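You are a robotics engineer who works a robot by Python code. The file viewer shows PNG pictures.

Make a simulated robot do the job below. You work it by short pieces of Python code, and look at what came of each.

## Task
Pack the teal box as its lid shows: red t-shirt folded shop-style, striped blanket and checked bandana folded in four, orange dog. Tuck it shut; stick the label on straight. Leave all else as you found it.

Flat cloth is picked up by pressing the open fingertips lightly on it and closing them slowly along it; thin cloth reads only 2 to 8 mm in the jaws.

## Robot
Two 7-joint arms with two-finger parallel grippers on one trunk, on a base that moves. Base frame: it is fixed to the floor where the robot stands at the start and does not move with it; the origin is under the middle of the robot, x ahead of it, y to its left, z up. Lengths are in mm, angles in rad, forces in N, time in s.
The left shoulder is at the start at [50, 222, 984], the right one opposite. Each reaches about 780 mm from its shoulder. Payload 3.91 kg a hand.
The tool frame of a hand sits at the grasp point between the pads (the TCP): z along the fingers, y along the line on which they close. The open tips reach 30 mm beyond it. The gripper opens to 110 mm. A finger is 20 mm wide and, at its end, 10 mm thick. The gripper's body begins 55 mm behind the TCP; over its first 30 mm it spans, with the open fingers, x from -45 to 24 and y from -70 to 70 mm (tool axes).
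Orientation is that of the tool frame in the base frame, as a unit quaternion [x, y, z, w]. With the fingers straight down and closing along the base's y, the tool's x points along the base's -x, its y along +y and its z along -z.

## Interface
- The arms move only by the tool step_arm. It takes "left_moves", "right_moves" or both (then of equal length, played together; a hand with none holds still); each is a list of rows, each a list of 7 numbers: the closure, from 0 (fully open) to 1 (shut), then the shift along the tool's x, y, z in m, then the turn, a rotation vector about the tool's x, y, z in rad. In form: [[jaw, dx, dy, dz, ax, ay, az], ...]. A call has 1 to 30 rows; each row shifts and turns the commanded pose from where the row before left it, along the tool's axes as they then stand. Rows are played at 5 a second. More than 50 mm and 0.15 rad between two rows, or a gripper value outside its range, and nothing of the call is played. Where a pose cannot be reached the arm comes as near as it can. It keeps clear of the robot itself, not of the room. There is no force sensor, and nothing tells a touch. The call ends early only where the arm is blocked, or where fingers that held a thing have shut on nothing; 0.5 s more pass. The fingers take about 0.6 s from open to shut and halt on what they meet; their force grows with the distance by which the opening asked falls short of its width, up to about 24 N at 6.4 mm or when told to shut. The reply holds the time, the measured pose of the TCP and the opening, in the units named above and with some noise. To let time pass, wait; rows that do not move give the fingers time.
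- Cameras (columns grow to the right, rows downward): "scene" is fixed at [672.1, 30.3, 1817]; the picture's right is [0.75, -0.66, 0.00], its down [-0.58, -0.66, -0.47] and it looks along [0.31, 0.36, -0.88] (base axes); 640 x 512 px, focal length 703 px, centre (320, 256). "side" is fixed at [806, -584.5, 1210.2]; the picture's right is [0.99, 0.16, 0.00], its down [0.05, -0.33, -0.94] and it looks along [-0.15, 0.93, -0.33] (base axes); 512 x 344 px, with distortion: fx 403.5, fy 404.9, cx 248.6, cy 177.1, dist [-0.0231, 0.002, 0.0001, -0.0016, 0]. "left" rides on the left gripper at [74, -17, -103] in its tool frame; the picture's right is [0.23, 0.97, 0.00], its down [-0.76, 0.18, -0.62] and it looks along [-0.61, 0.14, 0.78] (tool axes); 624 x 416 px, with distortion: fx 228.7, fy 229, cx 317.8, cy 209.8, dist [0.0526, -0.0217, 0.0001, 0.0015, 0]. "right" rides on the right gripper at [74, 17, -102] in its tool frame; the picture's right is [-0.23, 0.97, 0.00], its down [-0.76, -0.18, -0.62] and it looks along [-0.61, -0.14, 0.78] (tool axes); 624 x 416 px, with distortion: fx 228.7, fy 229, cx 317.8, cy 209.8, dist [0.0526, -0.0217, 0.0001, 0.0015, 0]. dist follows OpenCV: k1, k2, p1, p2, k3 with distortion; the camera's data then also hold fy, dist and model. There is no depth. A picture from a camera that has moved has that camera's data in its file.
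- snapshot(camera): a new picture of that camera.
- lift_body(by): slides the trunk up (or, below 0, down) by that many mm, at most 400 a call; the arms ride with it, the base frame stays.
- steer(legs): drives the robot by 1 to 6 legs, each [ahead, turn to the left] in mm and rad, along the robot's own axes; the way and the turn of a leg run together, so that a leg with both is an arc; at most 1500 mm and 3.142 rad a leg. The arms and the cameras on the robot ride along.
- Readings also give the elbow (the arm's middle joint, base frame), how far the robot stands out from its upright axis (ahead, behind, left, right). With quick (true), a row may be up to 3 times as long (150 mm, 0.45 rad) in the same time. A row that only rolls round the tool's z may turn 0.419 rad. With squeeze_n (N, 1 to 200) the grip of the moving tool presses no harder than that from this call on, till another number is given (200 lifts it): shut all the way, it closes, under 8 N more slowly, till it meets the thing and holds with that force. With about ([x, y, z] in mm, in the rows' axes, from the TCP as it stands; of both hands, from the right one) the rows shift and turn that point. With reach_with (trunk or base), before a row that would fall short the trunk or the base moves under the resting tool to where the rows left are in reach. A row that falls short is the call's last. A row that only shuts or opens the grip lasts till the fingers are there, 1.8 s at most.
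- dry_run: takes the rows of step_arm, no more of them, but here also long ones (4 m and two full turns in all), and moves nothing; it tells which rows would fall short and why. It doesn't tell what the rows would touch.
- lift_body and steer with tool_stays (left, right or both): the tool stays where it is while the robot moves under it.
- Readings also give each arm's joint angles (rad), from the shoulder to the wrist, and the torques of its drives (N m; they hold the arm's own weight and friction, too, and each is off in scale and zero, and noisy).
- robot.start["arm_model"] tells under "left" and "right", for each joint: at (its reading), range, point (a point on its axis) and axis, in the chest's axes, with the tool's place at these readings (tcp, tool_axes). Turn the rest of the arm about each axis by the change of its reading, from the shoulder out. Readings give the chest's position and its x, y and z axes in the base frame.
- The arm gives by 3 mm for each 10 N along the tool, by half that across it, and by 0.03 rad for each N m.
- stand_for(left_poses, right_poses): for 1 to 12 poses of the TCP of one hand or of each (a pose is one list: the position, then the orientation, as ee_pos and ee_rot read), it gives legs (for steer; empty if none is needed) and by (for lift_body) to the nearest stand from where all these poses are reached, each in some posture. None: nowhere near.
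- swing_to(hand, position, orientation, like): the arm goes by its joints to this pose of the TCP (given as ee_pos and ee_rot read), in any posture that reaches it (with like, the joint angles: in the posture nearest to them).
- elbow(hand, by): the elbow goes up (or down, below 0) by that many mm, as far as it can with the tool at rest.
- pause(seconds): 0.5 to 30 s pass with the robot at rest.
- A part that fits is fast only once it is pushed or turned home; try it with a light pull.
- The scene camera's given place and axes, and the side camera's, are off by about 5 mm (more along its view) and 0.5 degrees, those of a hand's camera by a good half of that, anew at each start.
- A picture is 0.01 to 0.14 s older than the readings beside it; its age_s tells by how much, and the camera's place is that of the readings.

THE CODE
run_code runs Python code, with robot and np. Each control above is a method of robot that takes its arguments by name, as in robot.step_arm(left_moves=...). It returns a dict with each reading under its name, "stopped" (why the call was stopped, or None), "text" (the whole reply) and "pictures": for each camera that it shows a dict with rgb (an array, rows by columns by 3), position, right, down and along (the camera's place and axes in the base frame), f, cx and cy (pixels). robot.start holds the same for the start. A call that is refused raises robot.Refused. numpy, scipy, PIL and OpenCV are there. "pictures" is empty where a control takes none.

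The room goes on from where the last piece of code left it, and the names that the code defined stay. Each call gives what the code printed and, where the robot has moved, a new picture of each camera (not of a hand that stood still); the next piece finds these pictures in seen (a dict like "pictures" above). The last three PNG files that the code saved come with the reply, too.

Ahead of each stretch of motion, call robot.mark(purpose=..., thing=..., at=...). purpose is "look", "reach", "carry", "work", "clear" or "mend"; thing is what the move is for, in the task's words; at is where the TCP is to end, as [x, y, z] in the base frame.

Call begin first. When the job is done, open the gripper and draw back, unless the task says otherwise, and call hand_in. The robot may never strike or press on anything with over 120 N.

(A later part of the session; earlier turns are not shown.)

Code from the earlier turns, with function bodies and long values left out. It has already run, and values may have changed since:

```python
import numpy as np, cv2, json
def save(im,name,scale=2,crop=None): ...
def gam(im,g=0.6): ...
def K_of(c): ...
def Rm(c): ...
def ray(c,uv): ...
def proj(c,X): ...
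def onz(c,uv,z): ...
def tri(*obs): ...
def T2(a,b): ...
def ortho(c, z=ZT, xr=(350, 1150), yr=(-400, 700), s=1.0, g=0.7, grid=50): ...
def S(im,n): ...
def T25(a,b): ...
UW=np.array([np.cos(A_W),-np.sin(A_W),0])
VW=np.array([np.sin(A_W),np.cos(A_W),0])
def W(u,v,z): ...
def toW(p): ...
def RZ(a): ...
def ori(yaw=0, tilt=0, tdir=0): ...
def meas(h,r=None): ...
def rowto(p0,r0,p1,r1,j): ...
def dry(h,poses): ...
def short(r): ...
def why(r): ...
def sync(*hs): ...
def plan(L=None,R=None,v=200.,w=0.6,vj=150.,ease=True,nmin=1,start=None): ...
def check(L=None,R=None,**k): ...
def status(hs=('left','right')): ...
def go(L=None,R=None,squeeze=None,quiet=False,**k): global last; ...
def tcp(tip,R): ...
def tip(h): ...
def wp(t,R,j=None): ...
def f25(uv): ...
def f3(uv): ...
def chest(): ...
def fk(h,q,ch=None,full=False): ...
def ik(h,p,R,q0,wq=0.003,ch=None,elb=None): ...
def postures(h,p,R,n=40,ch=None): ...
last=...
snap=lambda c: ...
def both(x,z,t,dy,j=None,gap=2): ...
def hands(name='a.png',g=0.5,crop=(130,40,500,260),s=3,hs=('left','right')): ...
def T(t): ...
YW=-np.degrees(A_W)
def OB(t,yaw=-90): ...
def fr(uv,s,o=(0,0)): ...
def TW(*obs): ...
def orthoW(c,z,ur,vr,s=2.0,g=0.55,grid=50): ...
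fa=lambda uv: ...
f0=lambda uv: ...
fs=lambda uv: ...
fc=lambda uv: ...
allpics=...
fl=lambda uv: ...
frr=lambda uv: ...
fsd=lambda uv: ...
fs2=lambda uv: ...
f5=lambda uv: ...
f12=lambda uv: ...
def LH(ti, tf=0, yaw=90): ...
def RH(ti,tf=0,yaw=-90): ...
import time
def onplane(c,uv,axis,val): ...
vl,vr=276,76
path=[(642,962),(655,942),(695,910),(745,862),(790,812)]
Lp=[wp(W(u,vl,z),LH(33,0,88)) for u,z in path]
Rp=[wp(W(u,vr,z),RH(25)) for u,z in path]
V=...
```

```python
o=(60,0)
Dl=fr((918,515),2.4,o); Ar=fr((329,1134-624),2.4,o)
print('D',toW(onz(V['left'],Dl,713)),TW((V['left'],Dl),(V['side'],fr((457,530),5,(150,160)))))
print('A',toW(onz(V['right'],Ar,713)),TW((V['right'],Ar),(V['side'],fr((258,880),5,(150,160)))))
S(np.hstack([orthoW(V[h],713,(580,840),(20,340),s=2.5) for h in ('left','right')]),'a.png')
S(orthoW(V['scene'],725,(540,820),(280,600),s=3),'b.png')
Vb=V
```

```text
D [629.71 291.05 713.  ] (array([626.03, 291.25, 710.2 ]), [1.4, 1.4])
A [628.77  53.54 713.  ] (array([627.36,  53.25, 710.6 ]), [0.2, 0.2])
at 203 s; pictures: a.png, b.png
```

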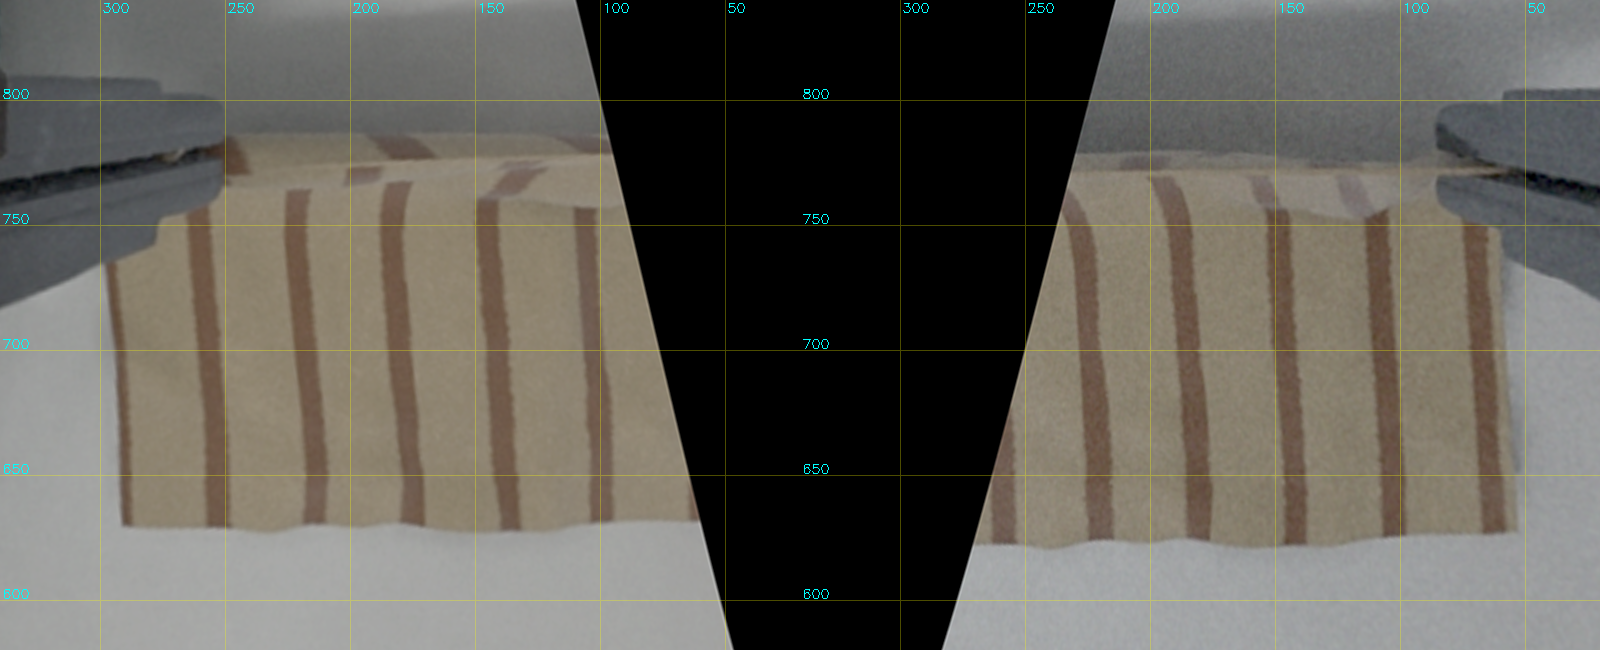

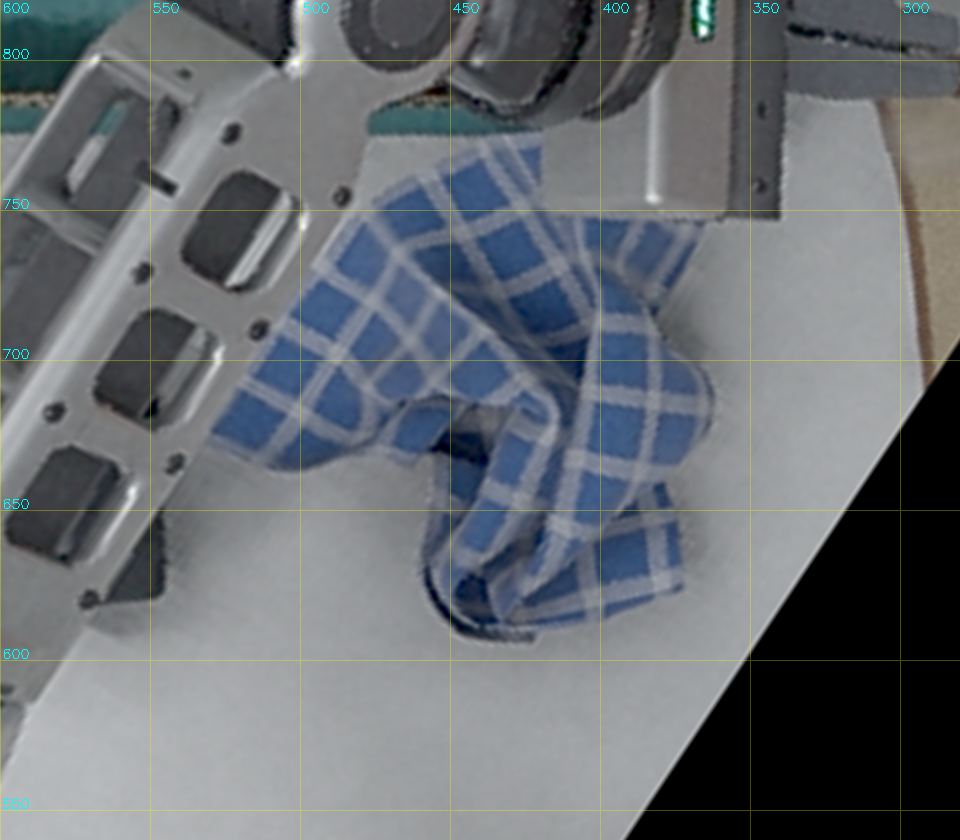

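```python
vl,vr=274,73
path=[(755,818,6),(715,806,16),(678,778,27),(655,748,35),(642,725,38)]
Lp=[wp(W(u,vl+(1 if i<2 else 0),z),LH(33-11*tf/38,tf,88)) for i,(u,z,tf) in enumerate(path)]
Rp=[wp(W(u,vr+(1 if i<2 else 0),z),RH(25-3*tf/38,tf)) for i,(u,z,tf) in enumerate(path)]
if check(L=Lp,R=Rp,v=110):
    robot.mark(purpose='work',thing='striped blanket: fold in half',at=[float(x) for x in Lp[-1][0]])
    go(L=Lp,R=Rp,v=110)
    V=allpics()
    S(np.vstack([cv2.resize(gam(V[h]['rgb'],0.5)[0:260,60:560],None,fx=2.4,fy=2.4,interpolation=cv2.INTER_CUBIC) for h in ('left','right')]),'a.png')
    save(gam(V['side']['rgb'],0.5),'c.png',5,(130,180,360,344))
```

```text
dry 11 rows: every row is in reach
left tcp [656.8 202.7 748.3] err [0.42 0.22 1.38] rot err mrad [-6.04  0.61  1.05] grip 2.2 | q [1.253, 0.827, -1.621, 2.267, 0.597, -1.016, 3.007] | tq [11.2, 0.84, 7.19, 1.38, -0.52, -0.21, -0.04] elbow [526.0, 573.0, 916.0]
right tcp [628.5 -18.3 746.8] err [ 0.87  0.84 -0.12] rot err mrad [ 4.54 -2.93  2.53] grip 1.9 | q [1.676, 1.087, -2.129, 2.384, -2.653, 0.806, 0.124] | tq [11.85, 0.31, 5.27, 1.22, -0.47, 0.02, -0.04] elbow [414.0, -327.0, 990.0]
t 205.1 chest [243.2, 163.7, 984.1]
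at 205 s; pictures: scene, right, left, side, a.png, c.png
```

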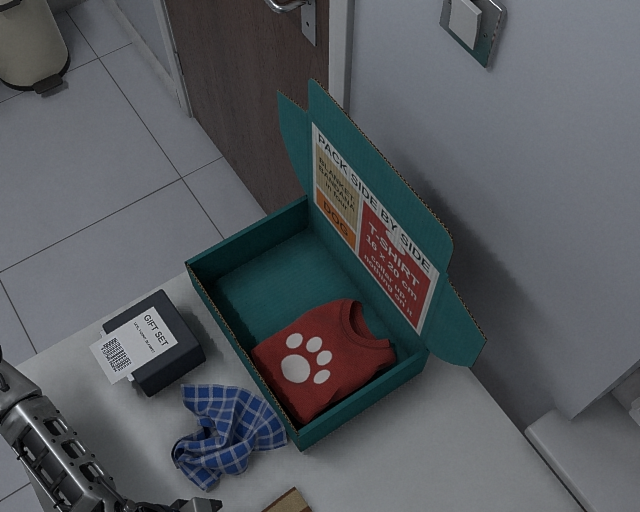

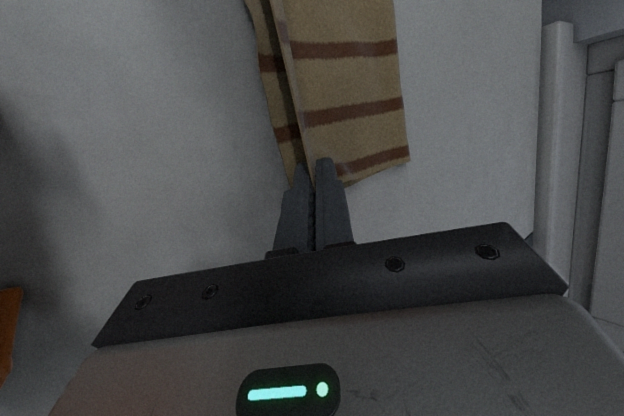

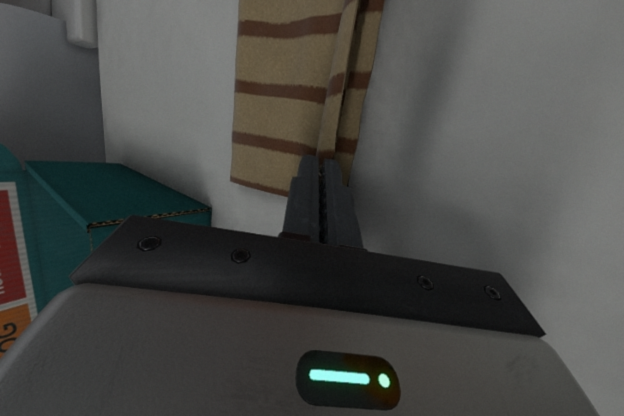

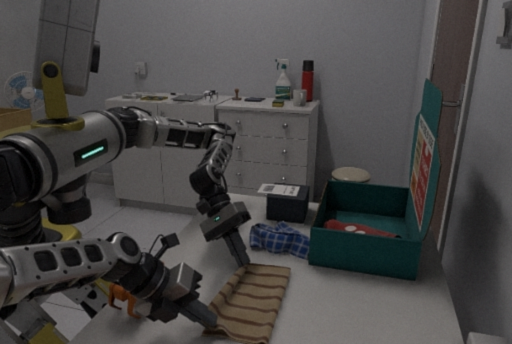

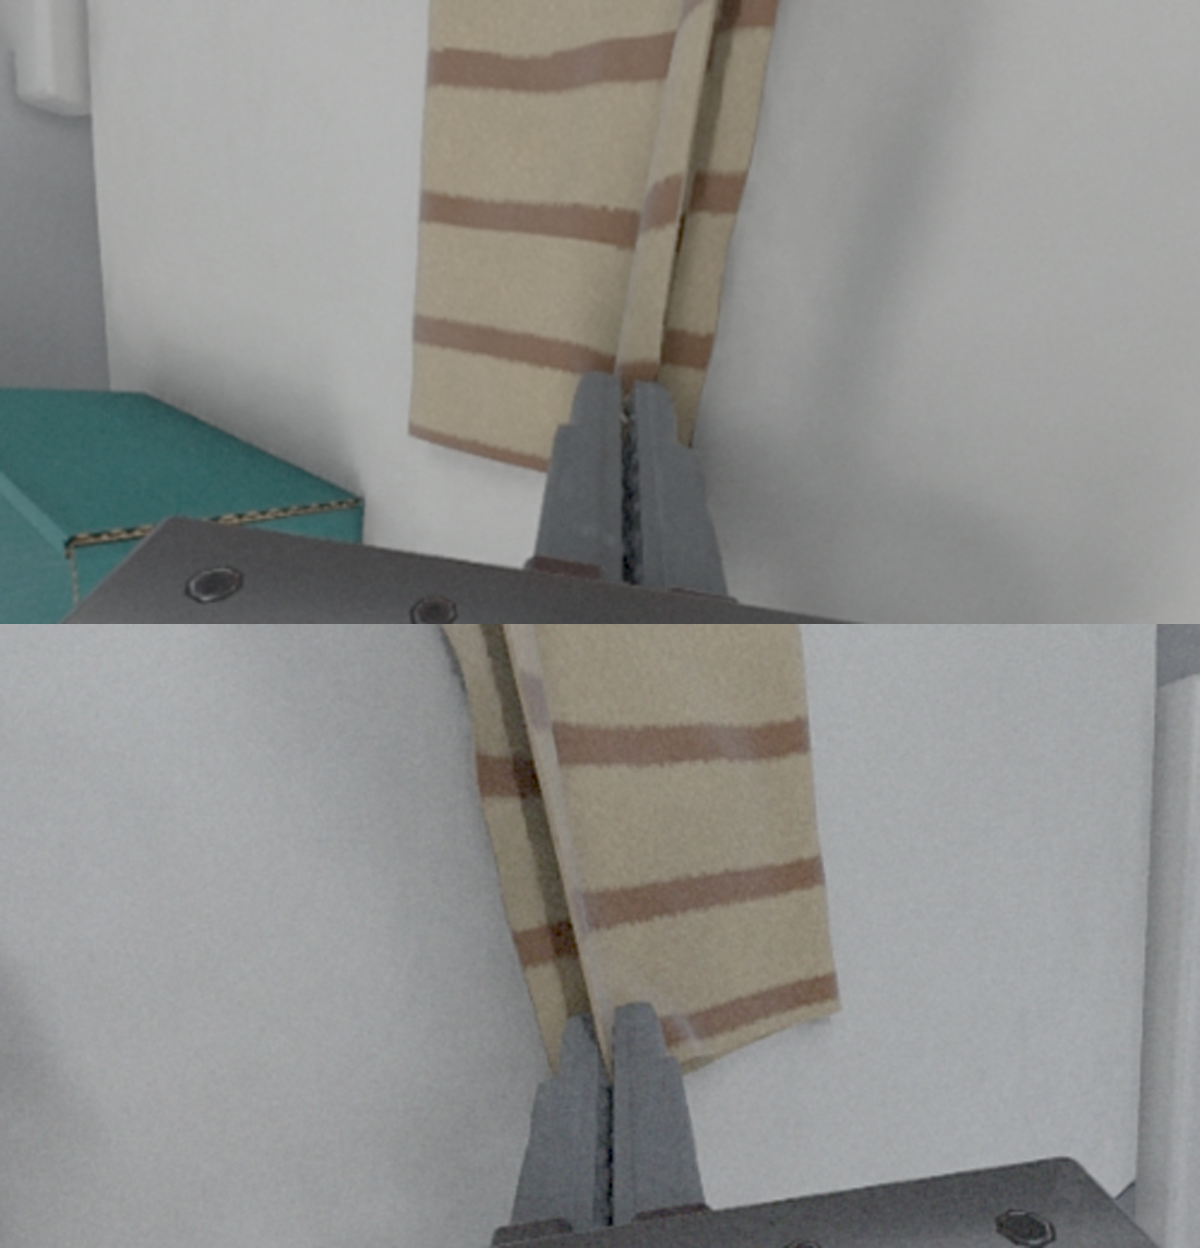

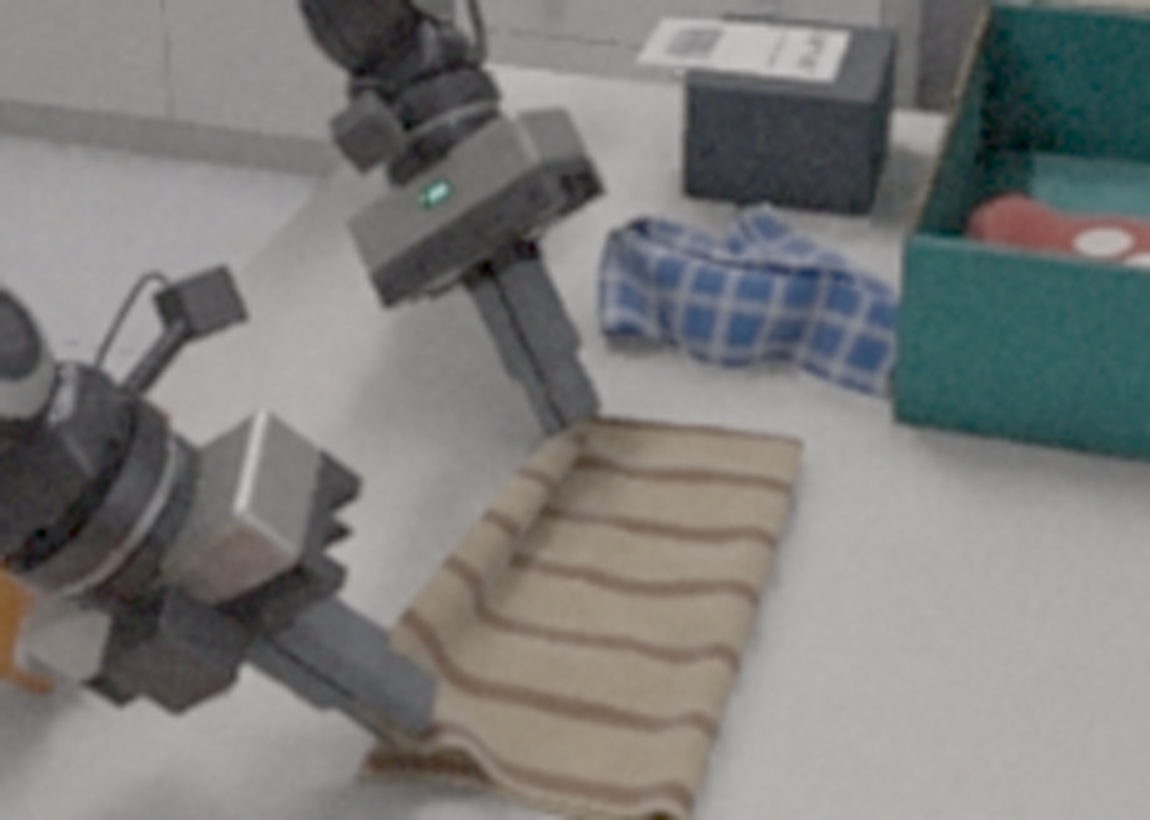

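```python
Lp=[wp(W(640,vl,728),LH(22,38,87),15),wp(W(622,vl,731),LH(22,32,85),18),wp(W(612,vl-2,765),LH(18,20,75),26)]
Rp=[wp(W(640,vr,728),RH(22,38),15),wp(W(622,vr,731),RH(22,32),18),wp(W(614,vr-4,765),RH(25,20),26)]
L2=[wp(W(645,240,800),LH(8,6,40),38),wp(W(686,176,790),ori(YW),46)]
R2=[wp(W(622,20,825),RH(38,6),32),wp(W(630,-25,865),RH(50,0),36)]
if check(L=Lp+L2,R=Rp+R2,v=[60,60,120,160,160],w=0.7,vj=50):
    robot.mark(purpose='clear',thing='striped blanket',at=[float(x) for x in Lp[-1][0]])
    go(L=Lp,R=Rp,v=[60,60,120],w=0.7,vj=50,quiet=True)
    robot.mark(purpose='reach',thing='striped blanket, middle of the half-folded strip',at=[float(x) for x in tcp(W(686,172,712),ori(YW))])
    go(L=L2,R=R2,v=160,w=0.7)
    V=allpics()
    S(np.hstack([orthoW(V[h],715,(580,800),(20,330),s=2.5) for h in ('left','right')]),'a.png')
    save(gam(V['side']['rgb'],0.5),'c.png',5,(130,180,360,344))
```

```text
dry 16 rows: every row is in reach
left tcp [702.6  86.4 821.2] err [-0.34  0.11  1.2 ] rot err mrad [-2.    0.13 -1.08] grip 45.1 | q [1.571, 0.051, -1.484, 1.281, 1.546, -1.653, 1.164] | tq [16.0, 0.33, 7.59, 0.38, -0.1, -0.12, -0.03] elbow [605.0, 357.0, 988.0]
right tcp [ 619.  -127.7  884.1] err [ 0.41  0.93 -0.18] rot err mrad [-0.87 -5.38 -0.03] grip 35.9 | q [1.932, 1.407, -1.906, 1.848, -0.703, 1.203, -1.237] | tq [11.71, -2.81, 7.06, -0.66, 0.74, -0.2, -0.2] elbow [324.0, -356.0, 1003.0]
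t 209.7 chest [243.3, 163.8, 985.8]
at 210 s; pictures: scene, right, left, side, a.png, c.png
```

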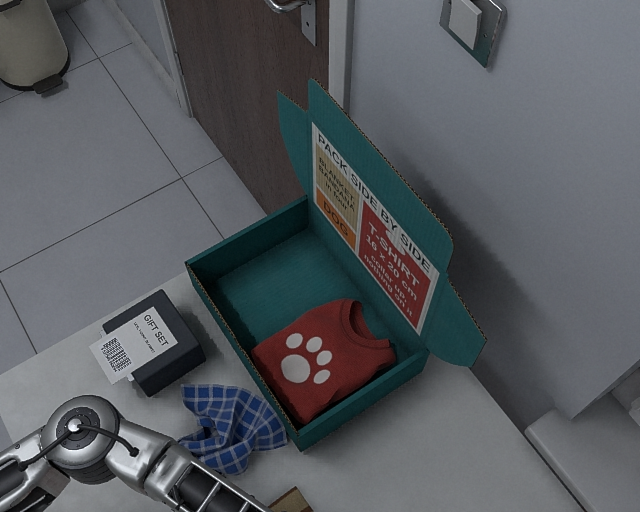

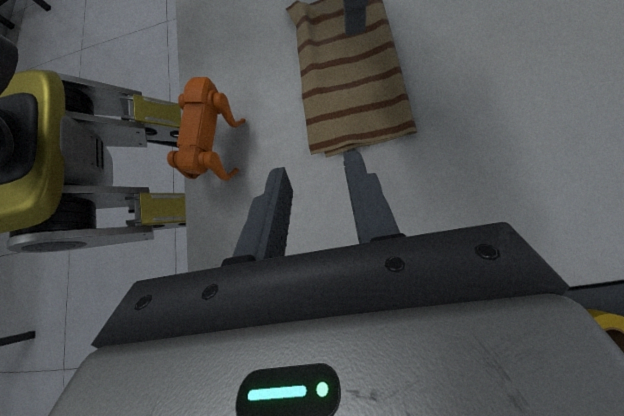

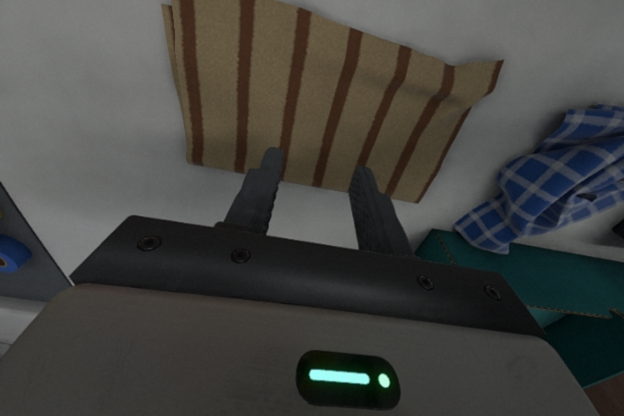

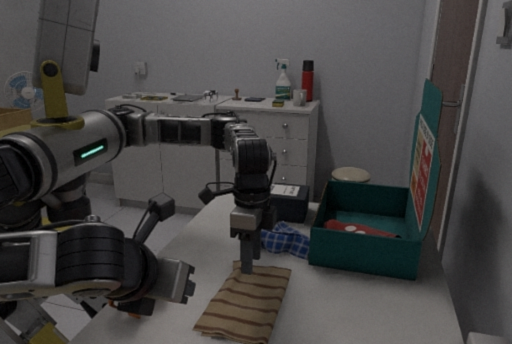

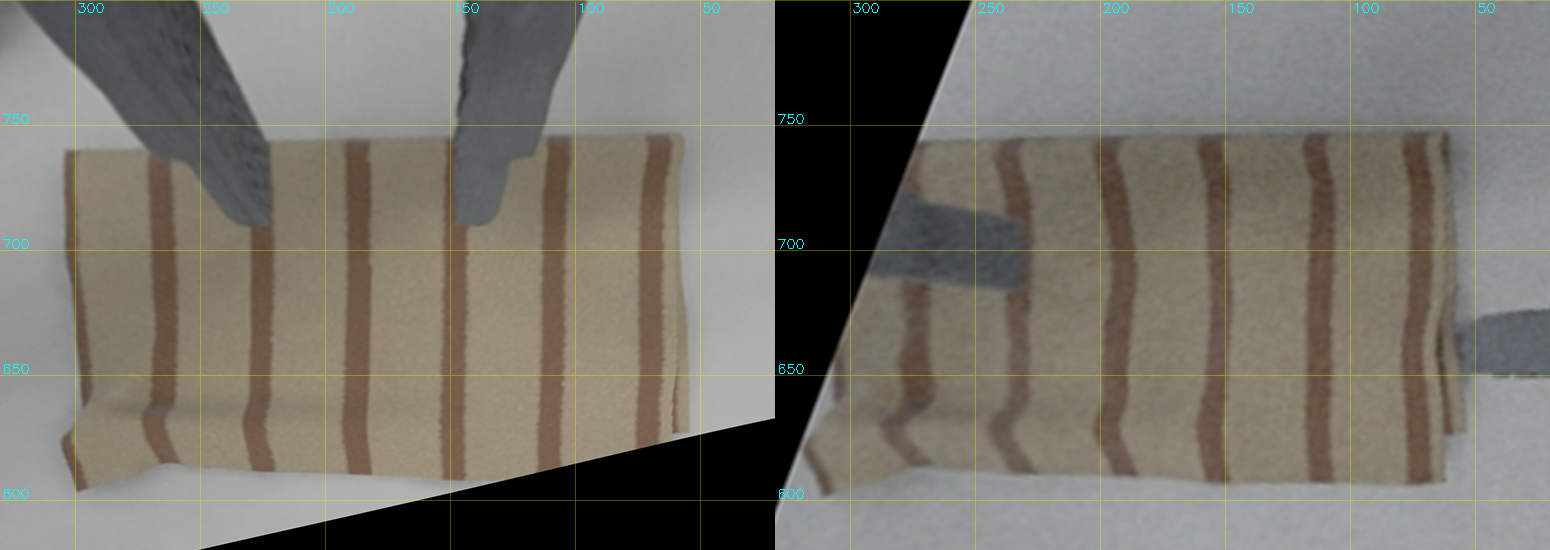

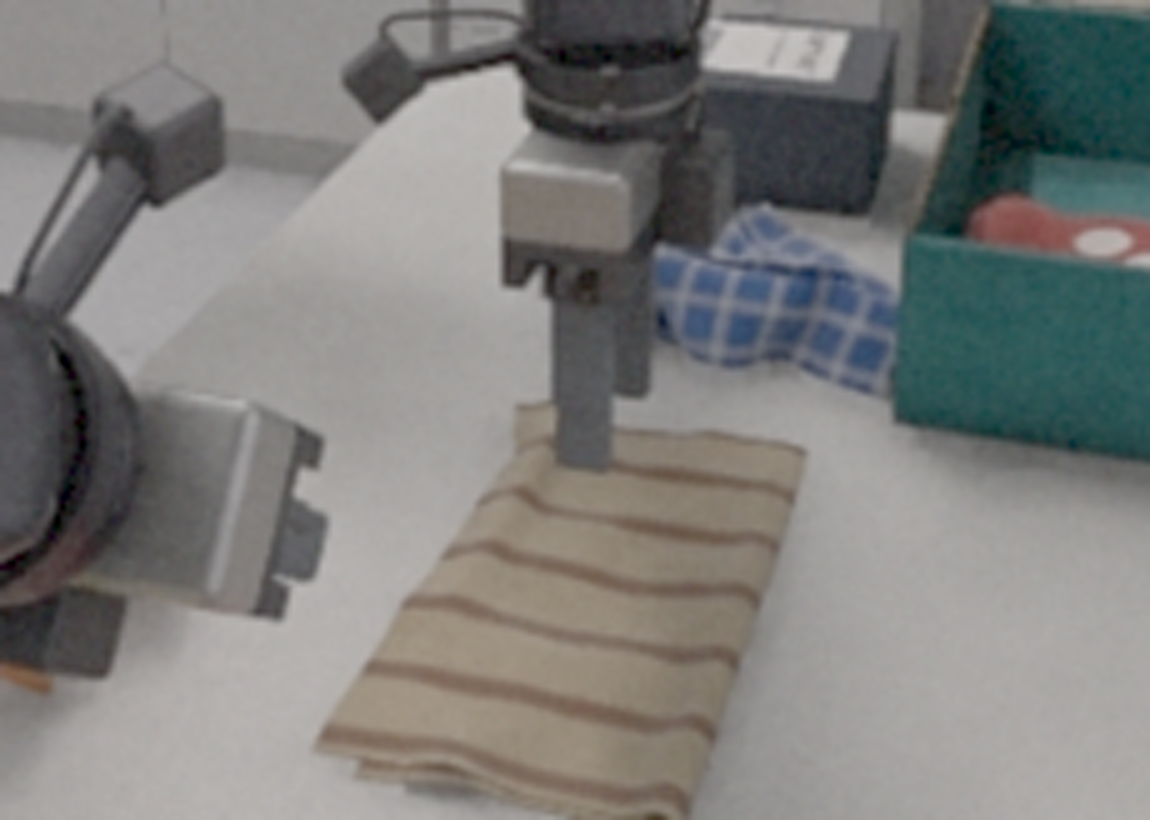

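```python
S(np.hstack([orthoW(V['scene'],z,(760,1030),(330,700),s=2.2) for z in (714,735)]),'a.png')
def pose_ok(h,t,R,q0=None):
    q,e=ik(h,tcp(t,R),R,np.array(last[h+'_joint angles']) if q0 is None else q0); return np.round(q,2),round(float(e),4),np.round(fk(h,q,None,True)[2][3])
for t,tl in [((985,600,830),52),((985,600,830),48),((960,600,812),44),((930,600,778),34),((895,600,738),24),((890,600,735),22),((885,600,735),20)]:
    R=OB(tl); wr=toW(W(*t)-220*R.apply([0,0,1])); print(t,tl,'wrist',np.round(wr),round(np.linalg.norm(wr-[256,418,984])),pose_ok('left',W(*t),R))
```

```text
(985, 600, 830) 52 wrist [812. 600. 965.] 585 (array([ 1.5 ,  0.41, -1.34,  0.33,  1.55, -0.68, -1.82]), 0.0002, array([595., 464., 970.]))
(985, 600, 830) 48 wrist [822. 600. 977.] 594 (array([ 1.53,  0.31, -1.24,  0.14,  1.51, -0.73, -1.92]), 0.0393, array([602., 435., 979.]))
(960, 600, 812) 44 wrist [807. 600. 970.] 581 (array([ 1.5 ,  0.47, -1.4 ,  0.45,  1.51, -0.81, -1.7 ]), 0.0001, array([589., 482., 971.]))
(930, 600, 778) 34 wrist [807. 600. 960.] 581 (array([ 1.49,  0.47, -1.43,  0.44,  1.51, -0.96, -1.69]), 0.0001, array([589., 481., 967.]))
(895, 600, 738) 24 wrist [806. 600. 939.] 581 (array([ 1.46,  0.47, -1.45,  0.44,  1.51, -1.09, -1.68]), 0.0001, array([588., 482., 958.]))
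(890, 600, 735) 22 wrist [808. 600. 939.] 583 (array([ 1.46,  0.45, -1.46,  0.4 ,  1.52, -1.13, -1.7 ]), 0.0001, array([590., 475., 959.]))
(885, 600, 735) 20 wrist [810. 600. 942.] 584 (array([ 1.47,  0.42, -1.46,  0.34,  1.53, -1.17, -1.73]), 0.0001, array([593., 467., 961.]))
at 210 s; pictures: a.png
```

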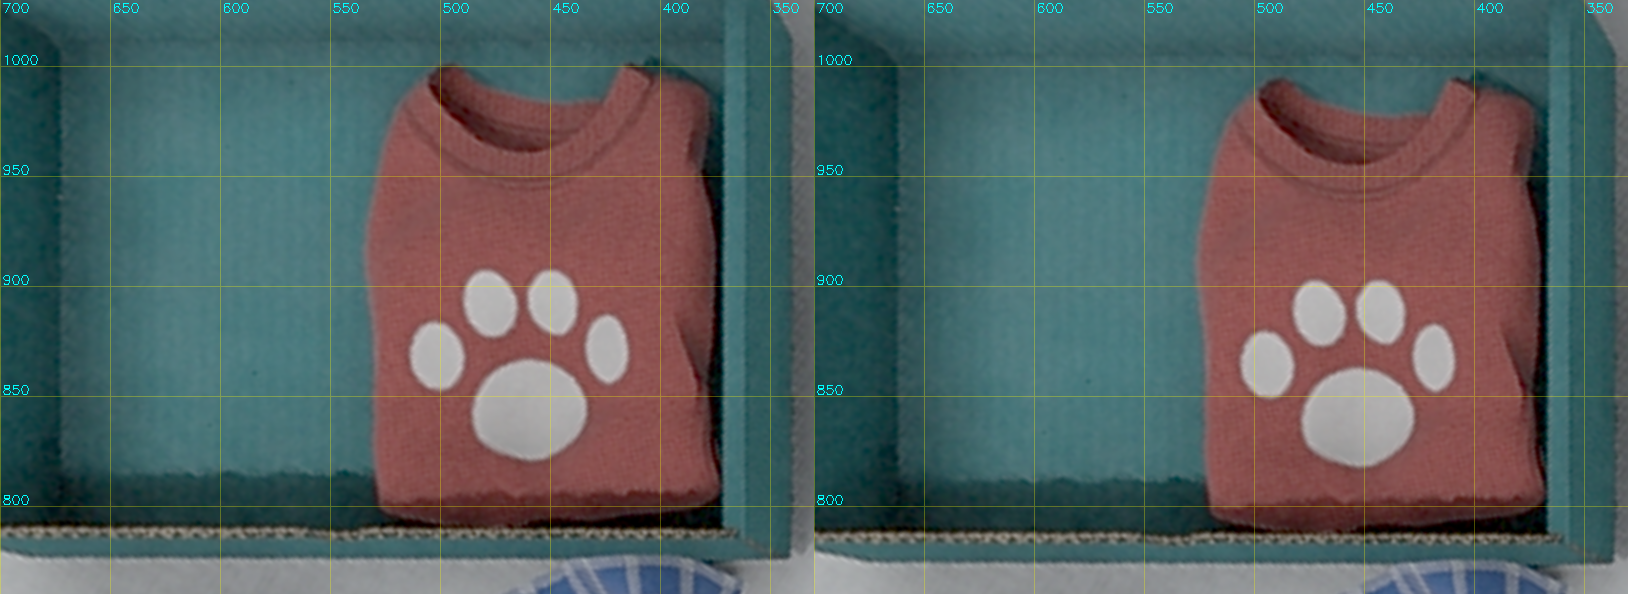

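```python
Rp_=ori(YW+1)
go(L=[wp(W(681,178.5,730),Rp_,46),wp(W(681,178.5,711.3),Rp_,46)],v=[130,45],quiet=True)
robot.mark(purpose='work',thing='striped blanket: pinch the middle and lift to fold it in four',at=[float(x) for x in tcp(W(681,180,850),Rp_)])
go(L=[(None,None,0)],vj=32)
V=allpics()
S(np.vstack([cv2.resize(gam(V[h]['rgb'],0.5)[0:260,60:560],None,fx=2.4,fy=2.4,interpolation=cv2.INTER_CUBIC) for h in ('left','right')]),'a.png')
save(gam(V['side']['rgb'],0.5),'c.png',5,(130,180,360,344))
```

```text
left tcp [698.5  89.8 742.7] err [0.2  0.39 1.4 ] rot err mrad [-2.    0.11 -0.56] grip 2.2 | q [1.456, 0.068, -1.583, 1.302, 1.466, -1.52, 1.192] | tq [16.35, -0.24, 7.53, 0.64, 0.01, -0.18, -0.09] elbow [604.0, 362.0, 949.0]
t 215.1 chest [243.3, 163.7, 983.3]
at 215 s; pictures: scene, left, side, a.png, c.png
```

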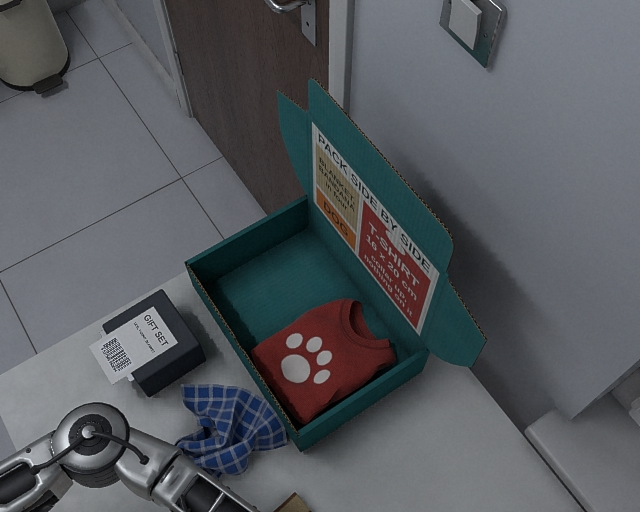

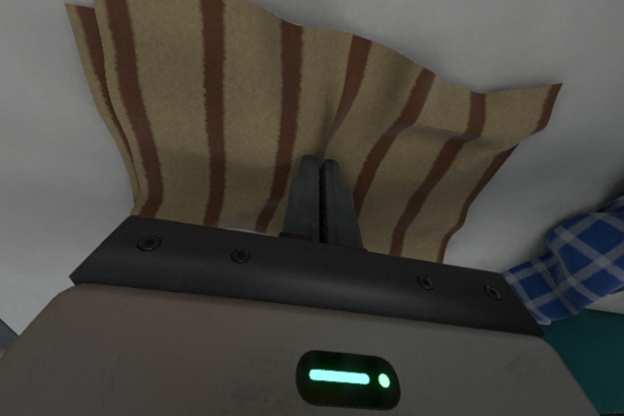

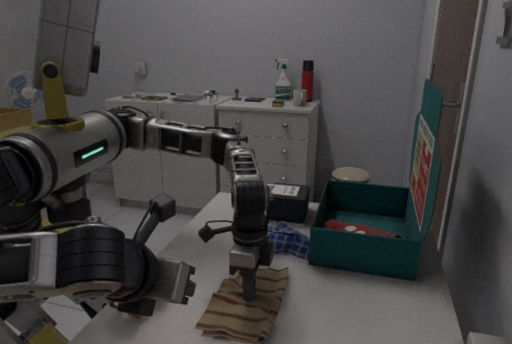

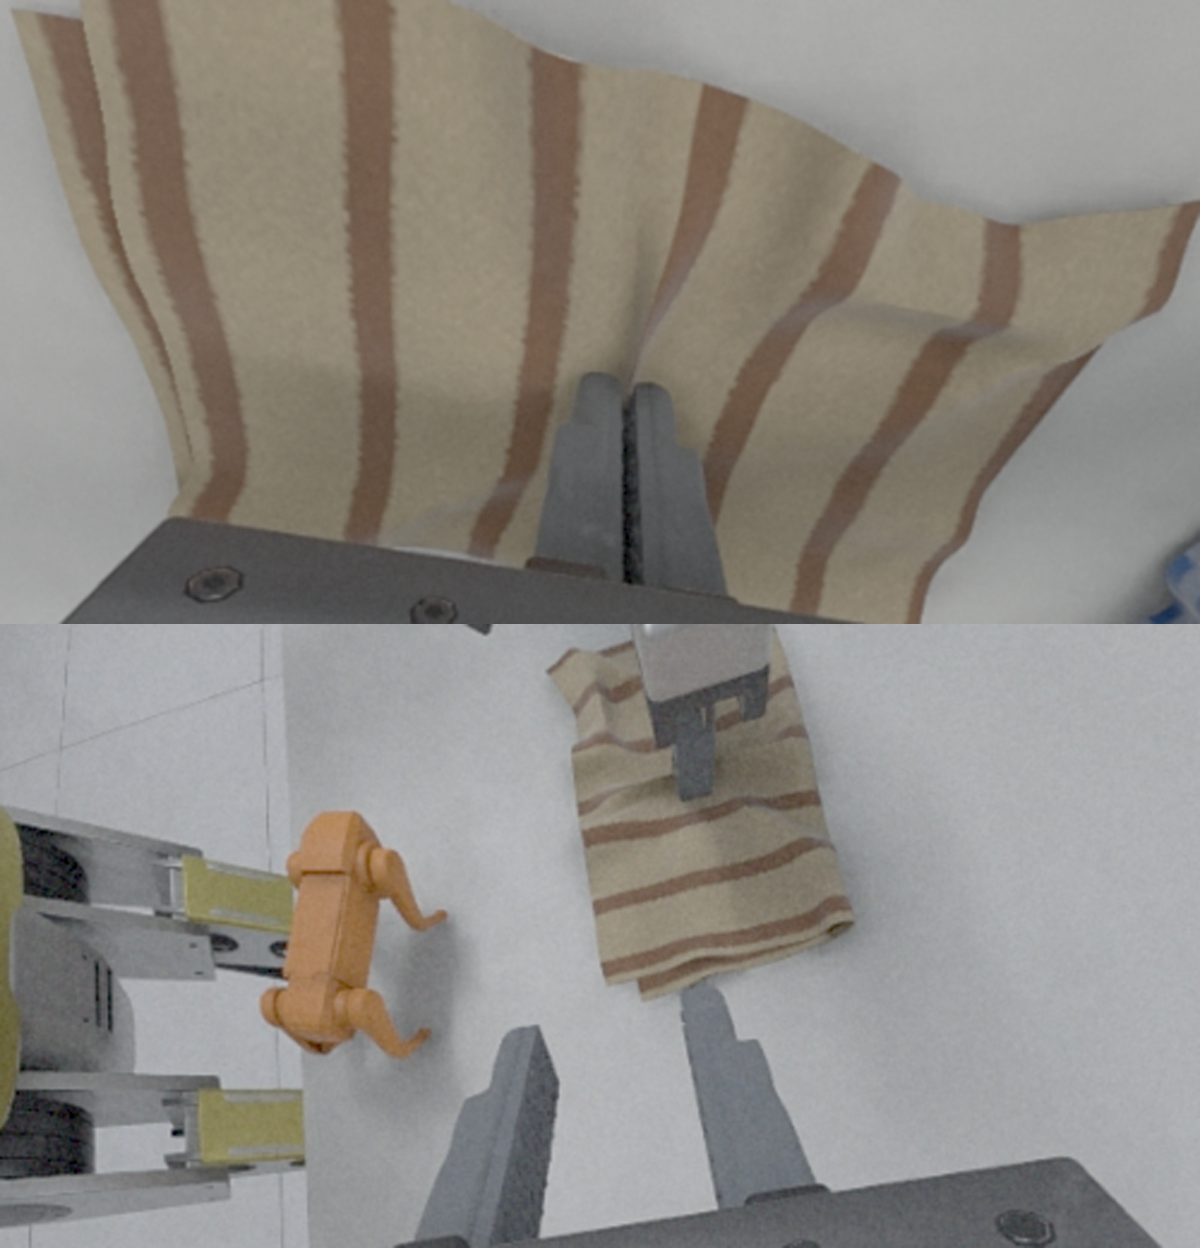

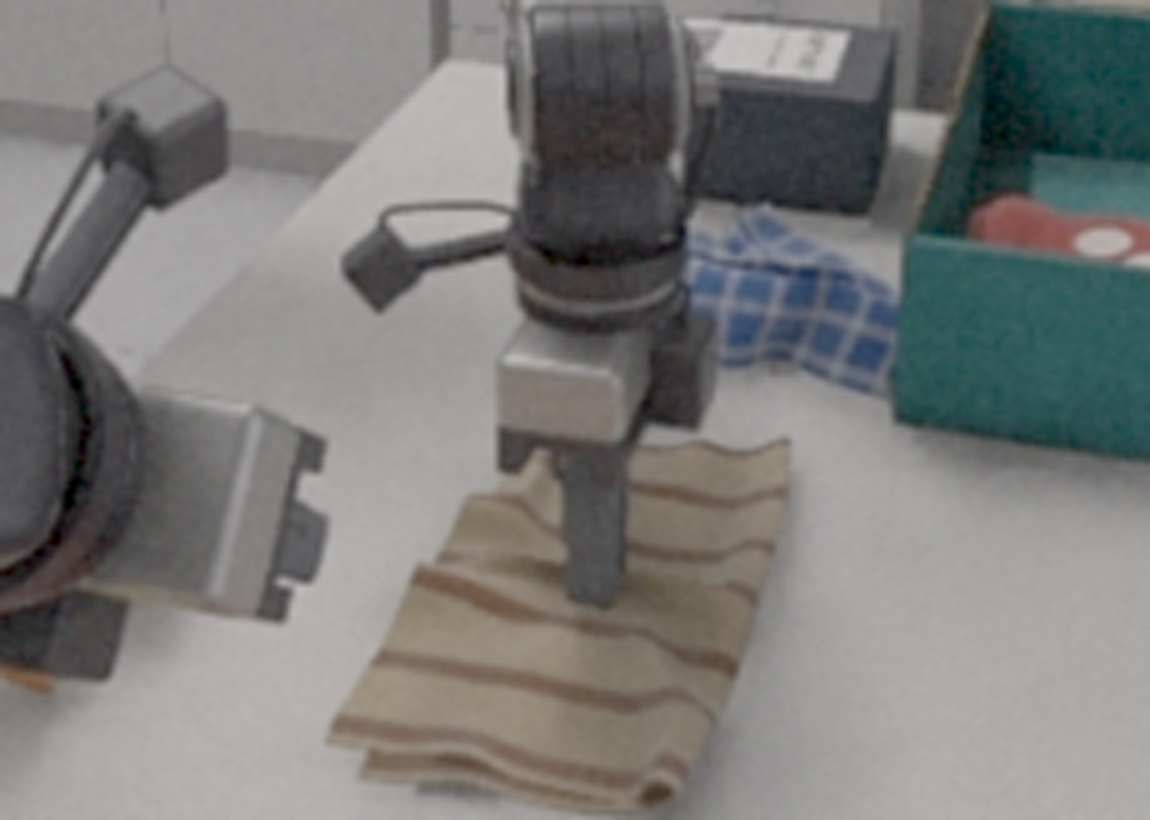

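```python
robot.mark(purpose='work',thing='striped blanket: even the top layer with the lower one',at=[float(x) for x in tcp(W(698,174,712),Rp_)])
go(L=[wp(W(684,178,717),Rp_),wp(W(695,175,718),Rp_),wp(W(699,174,713),Rp_)],v=40)
V=allpics()
S(np.hstack([orthoW(V[h],715,(580,800),(20,330),s=2.5) for h in ('left','right')]),'a.png')
save(gam(V['side']['rgb'],0.5),'c.png',5,(130,180,360,344))
```

```text
left tcp [716.   82.7 744.2] err [0.42 0.07 1.2 ] rot err mrad [-2.    0.11 -2.56] grip 2.2 | q [1.457, 0.019, -1.573, 1.185, 1.468, -1.522, 1.122] | tq [16.43, -0.76, 6.92, 0.03, -0.06, -0.11, -0.11] elbow [603.0, 348.0, 950.0]
t 216.5 chest [243.3, 163.7, 983.3]
at 216 s; pictures: scene, left, side, a.png, c.png
```

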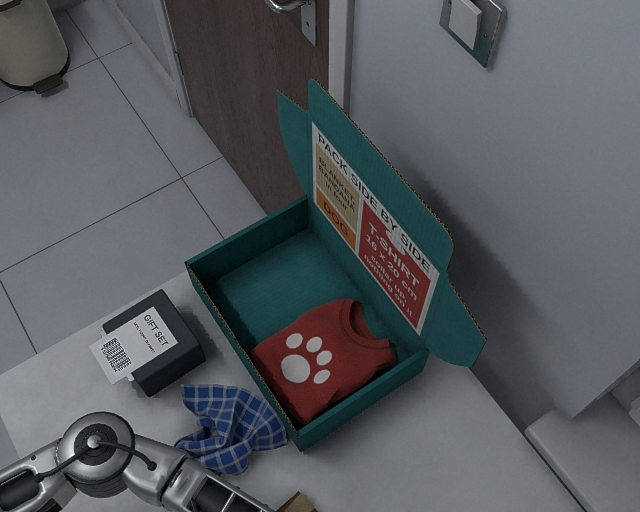

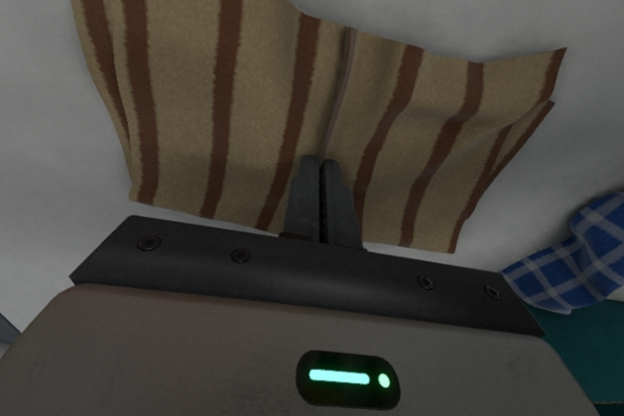

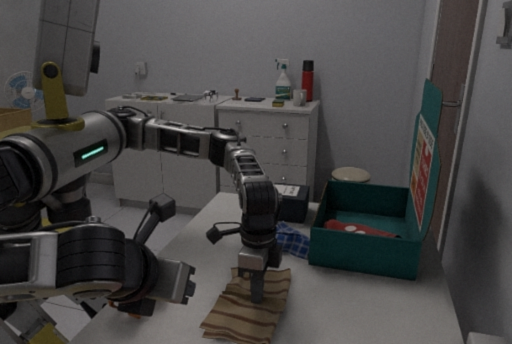

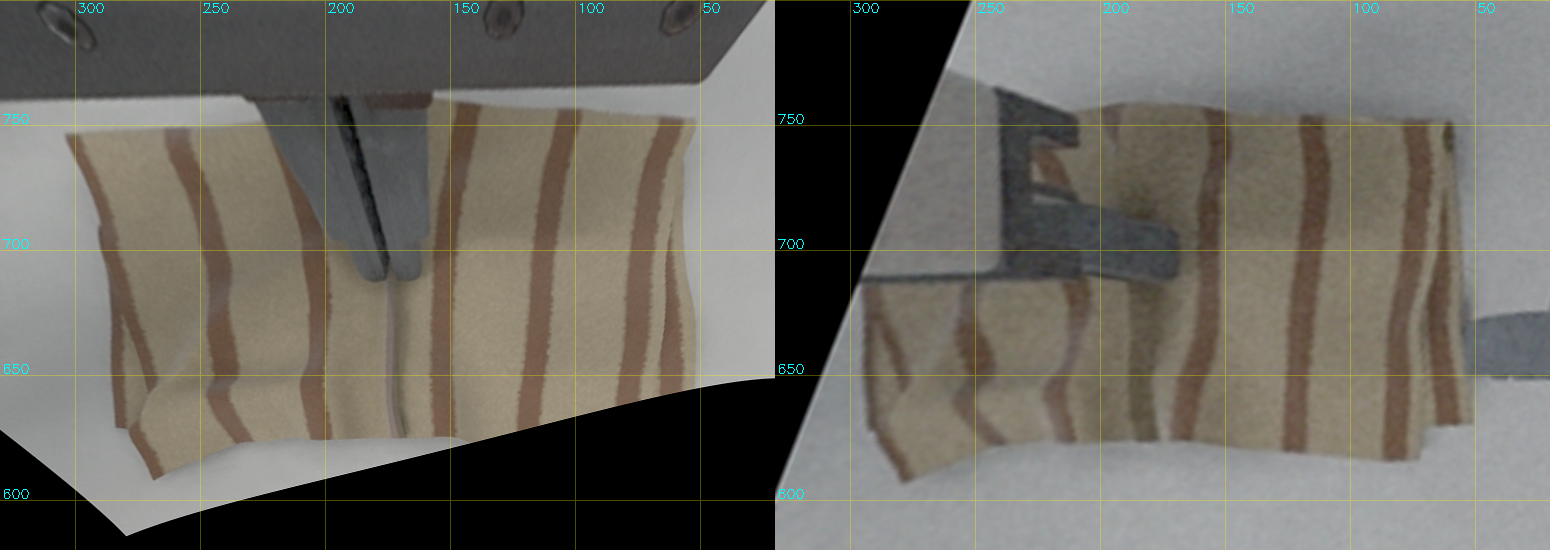

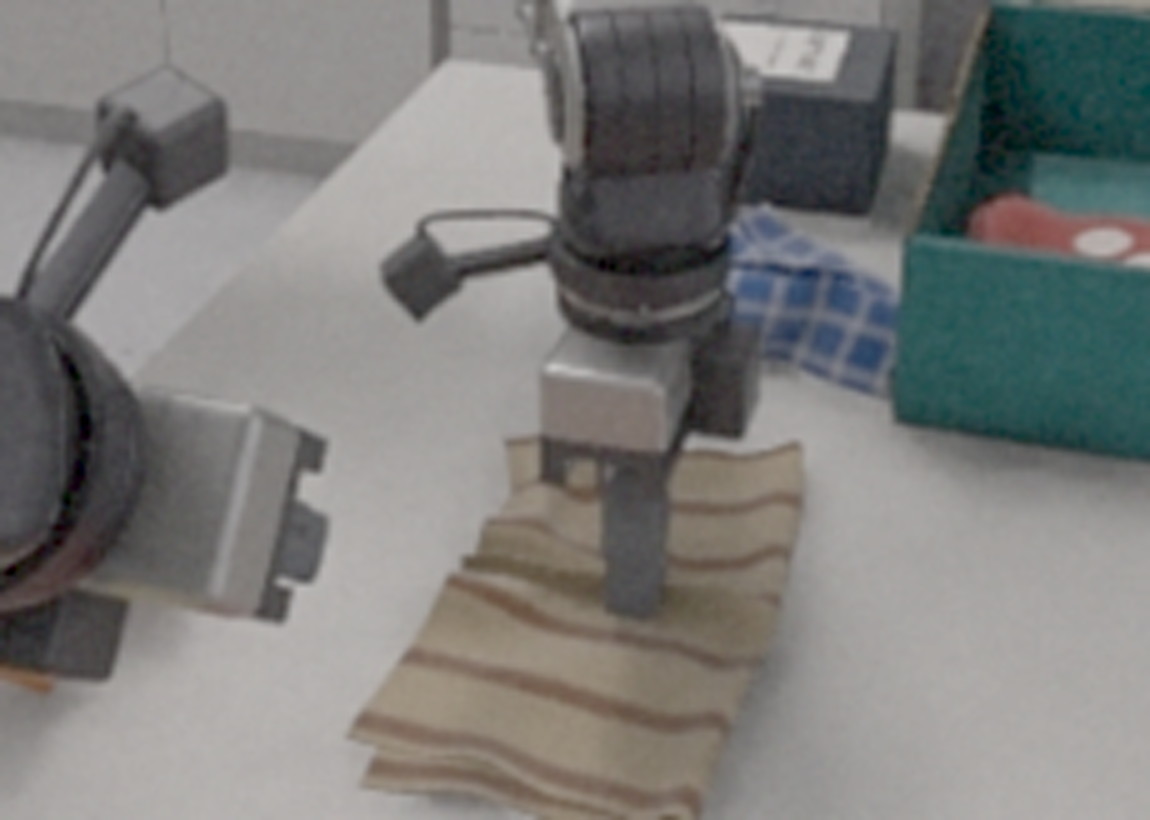

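```python
robot.mark(purpose='mend',thing='striped blanket: pinch both layers',at=[float(x) for x in tcp(W(693,173,709.5),Rp_)])
go(L=[wp(W(699,173.5,711.6),Rp_),wp(W(699,173.5,711.6),Rp_,30),wp(W(696,173,720),Rp_,48),wp(W(693,173,718),Rp_,58),wp(W(693,173,709.3),Rp_,58)],v=35,vj=45)
V=allpics()
S(np.hstack([orthoW(V[h],715,(580,800),(20,330),s=2.5) for h in ('left','right')]),'a.png')
save(gam(V['side']['rgb'],0.5),'c.png',5,(130,180,360,344))
```

```text
left tcp [710.   82.4 741.9] err [ 0.5  -0.01  2.6 ] rot err mrad [-2.22 -3.88 -0.56] grip 57.2 | q [1.45, 0.028, -1.573, 1.216, 1.456, -1.522, 1.147] | tq [14.96, -0.61, 5.79, 0.14, -0.07, -0.17, -0.03] elbow [603.0, 350.0, 947.0]
t 224.0 chest [243.0, 163.7, 983.3]
at 224 s; pictures: scene, left, side, a.png, c.png
```

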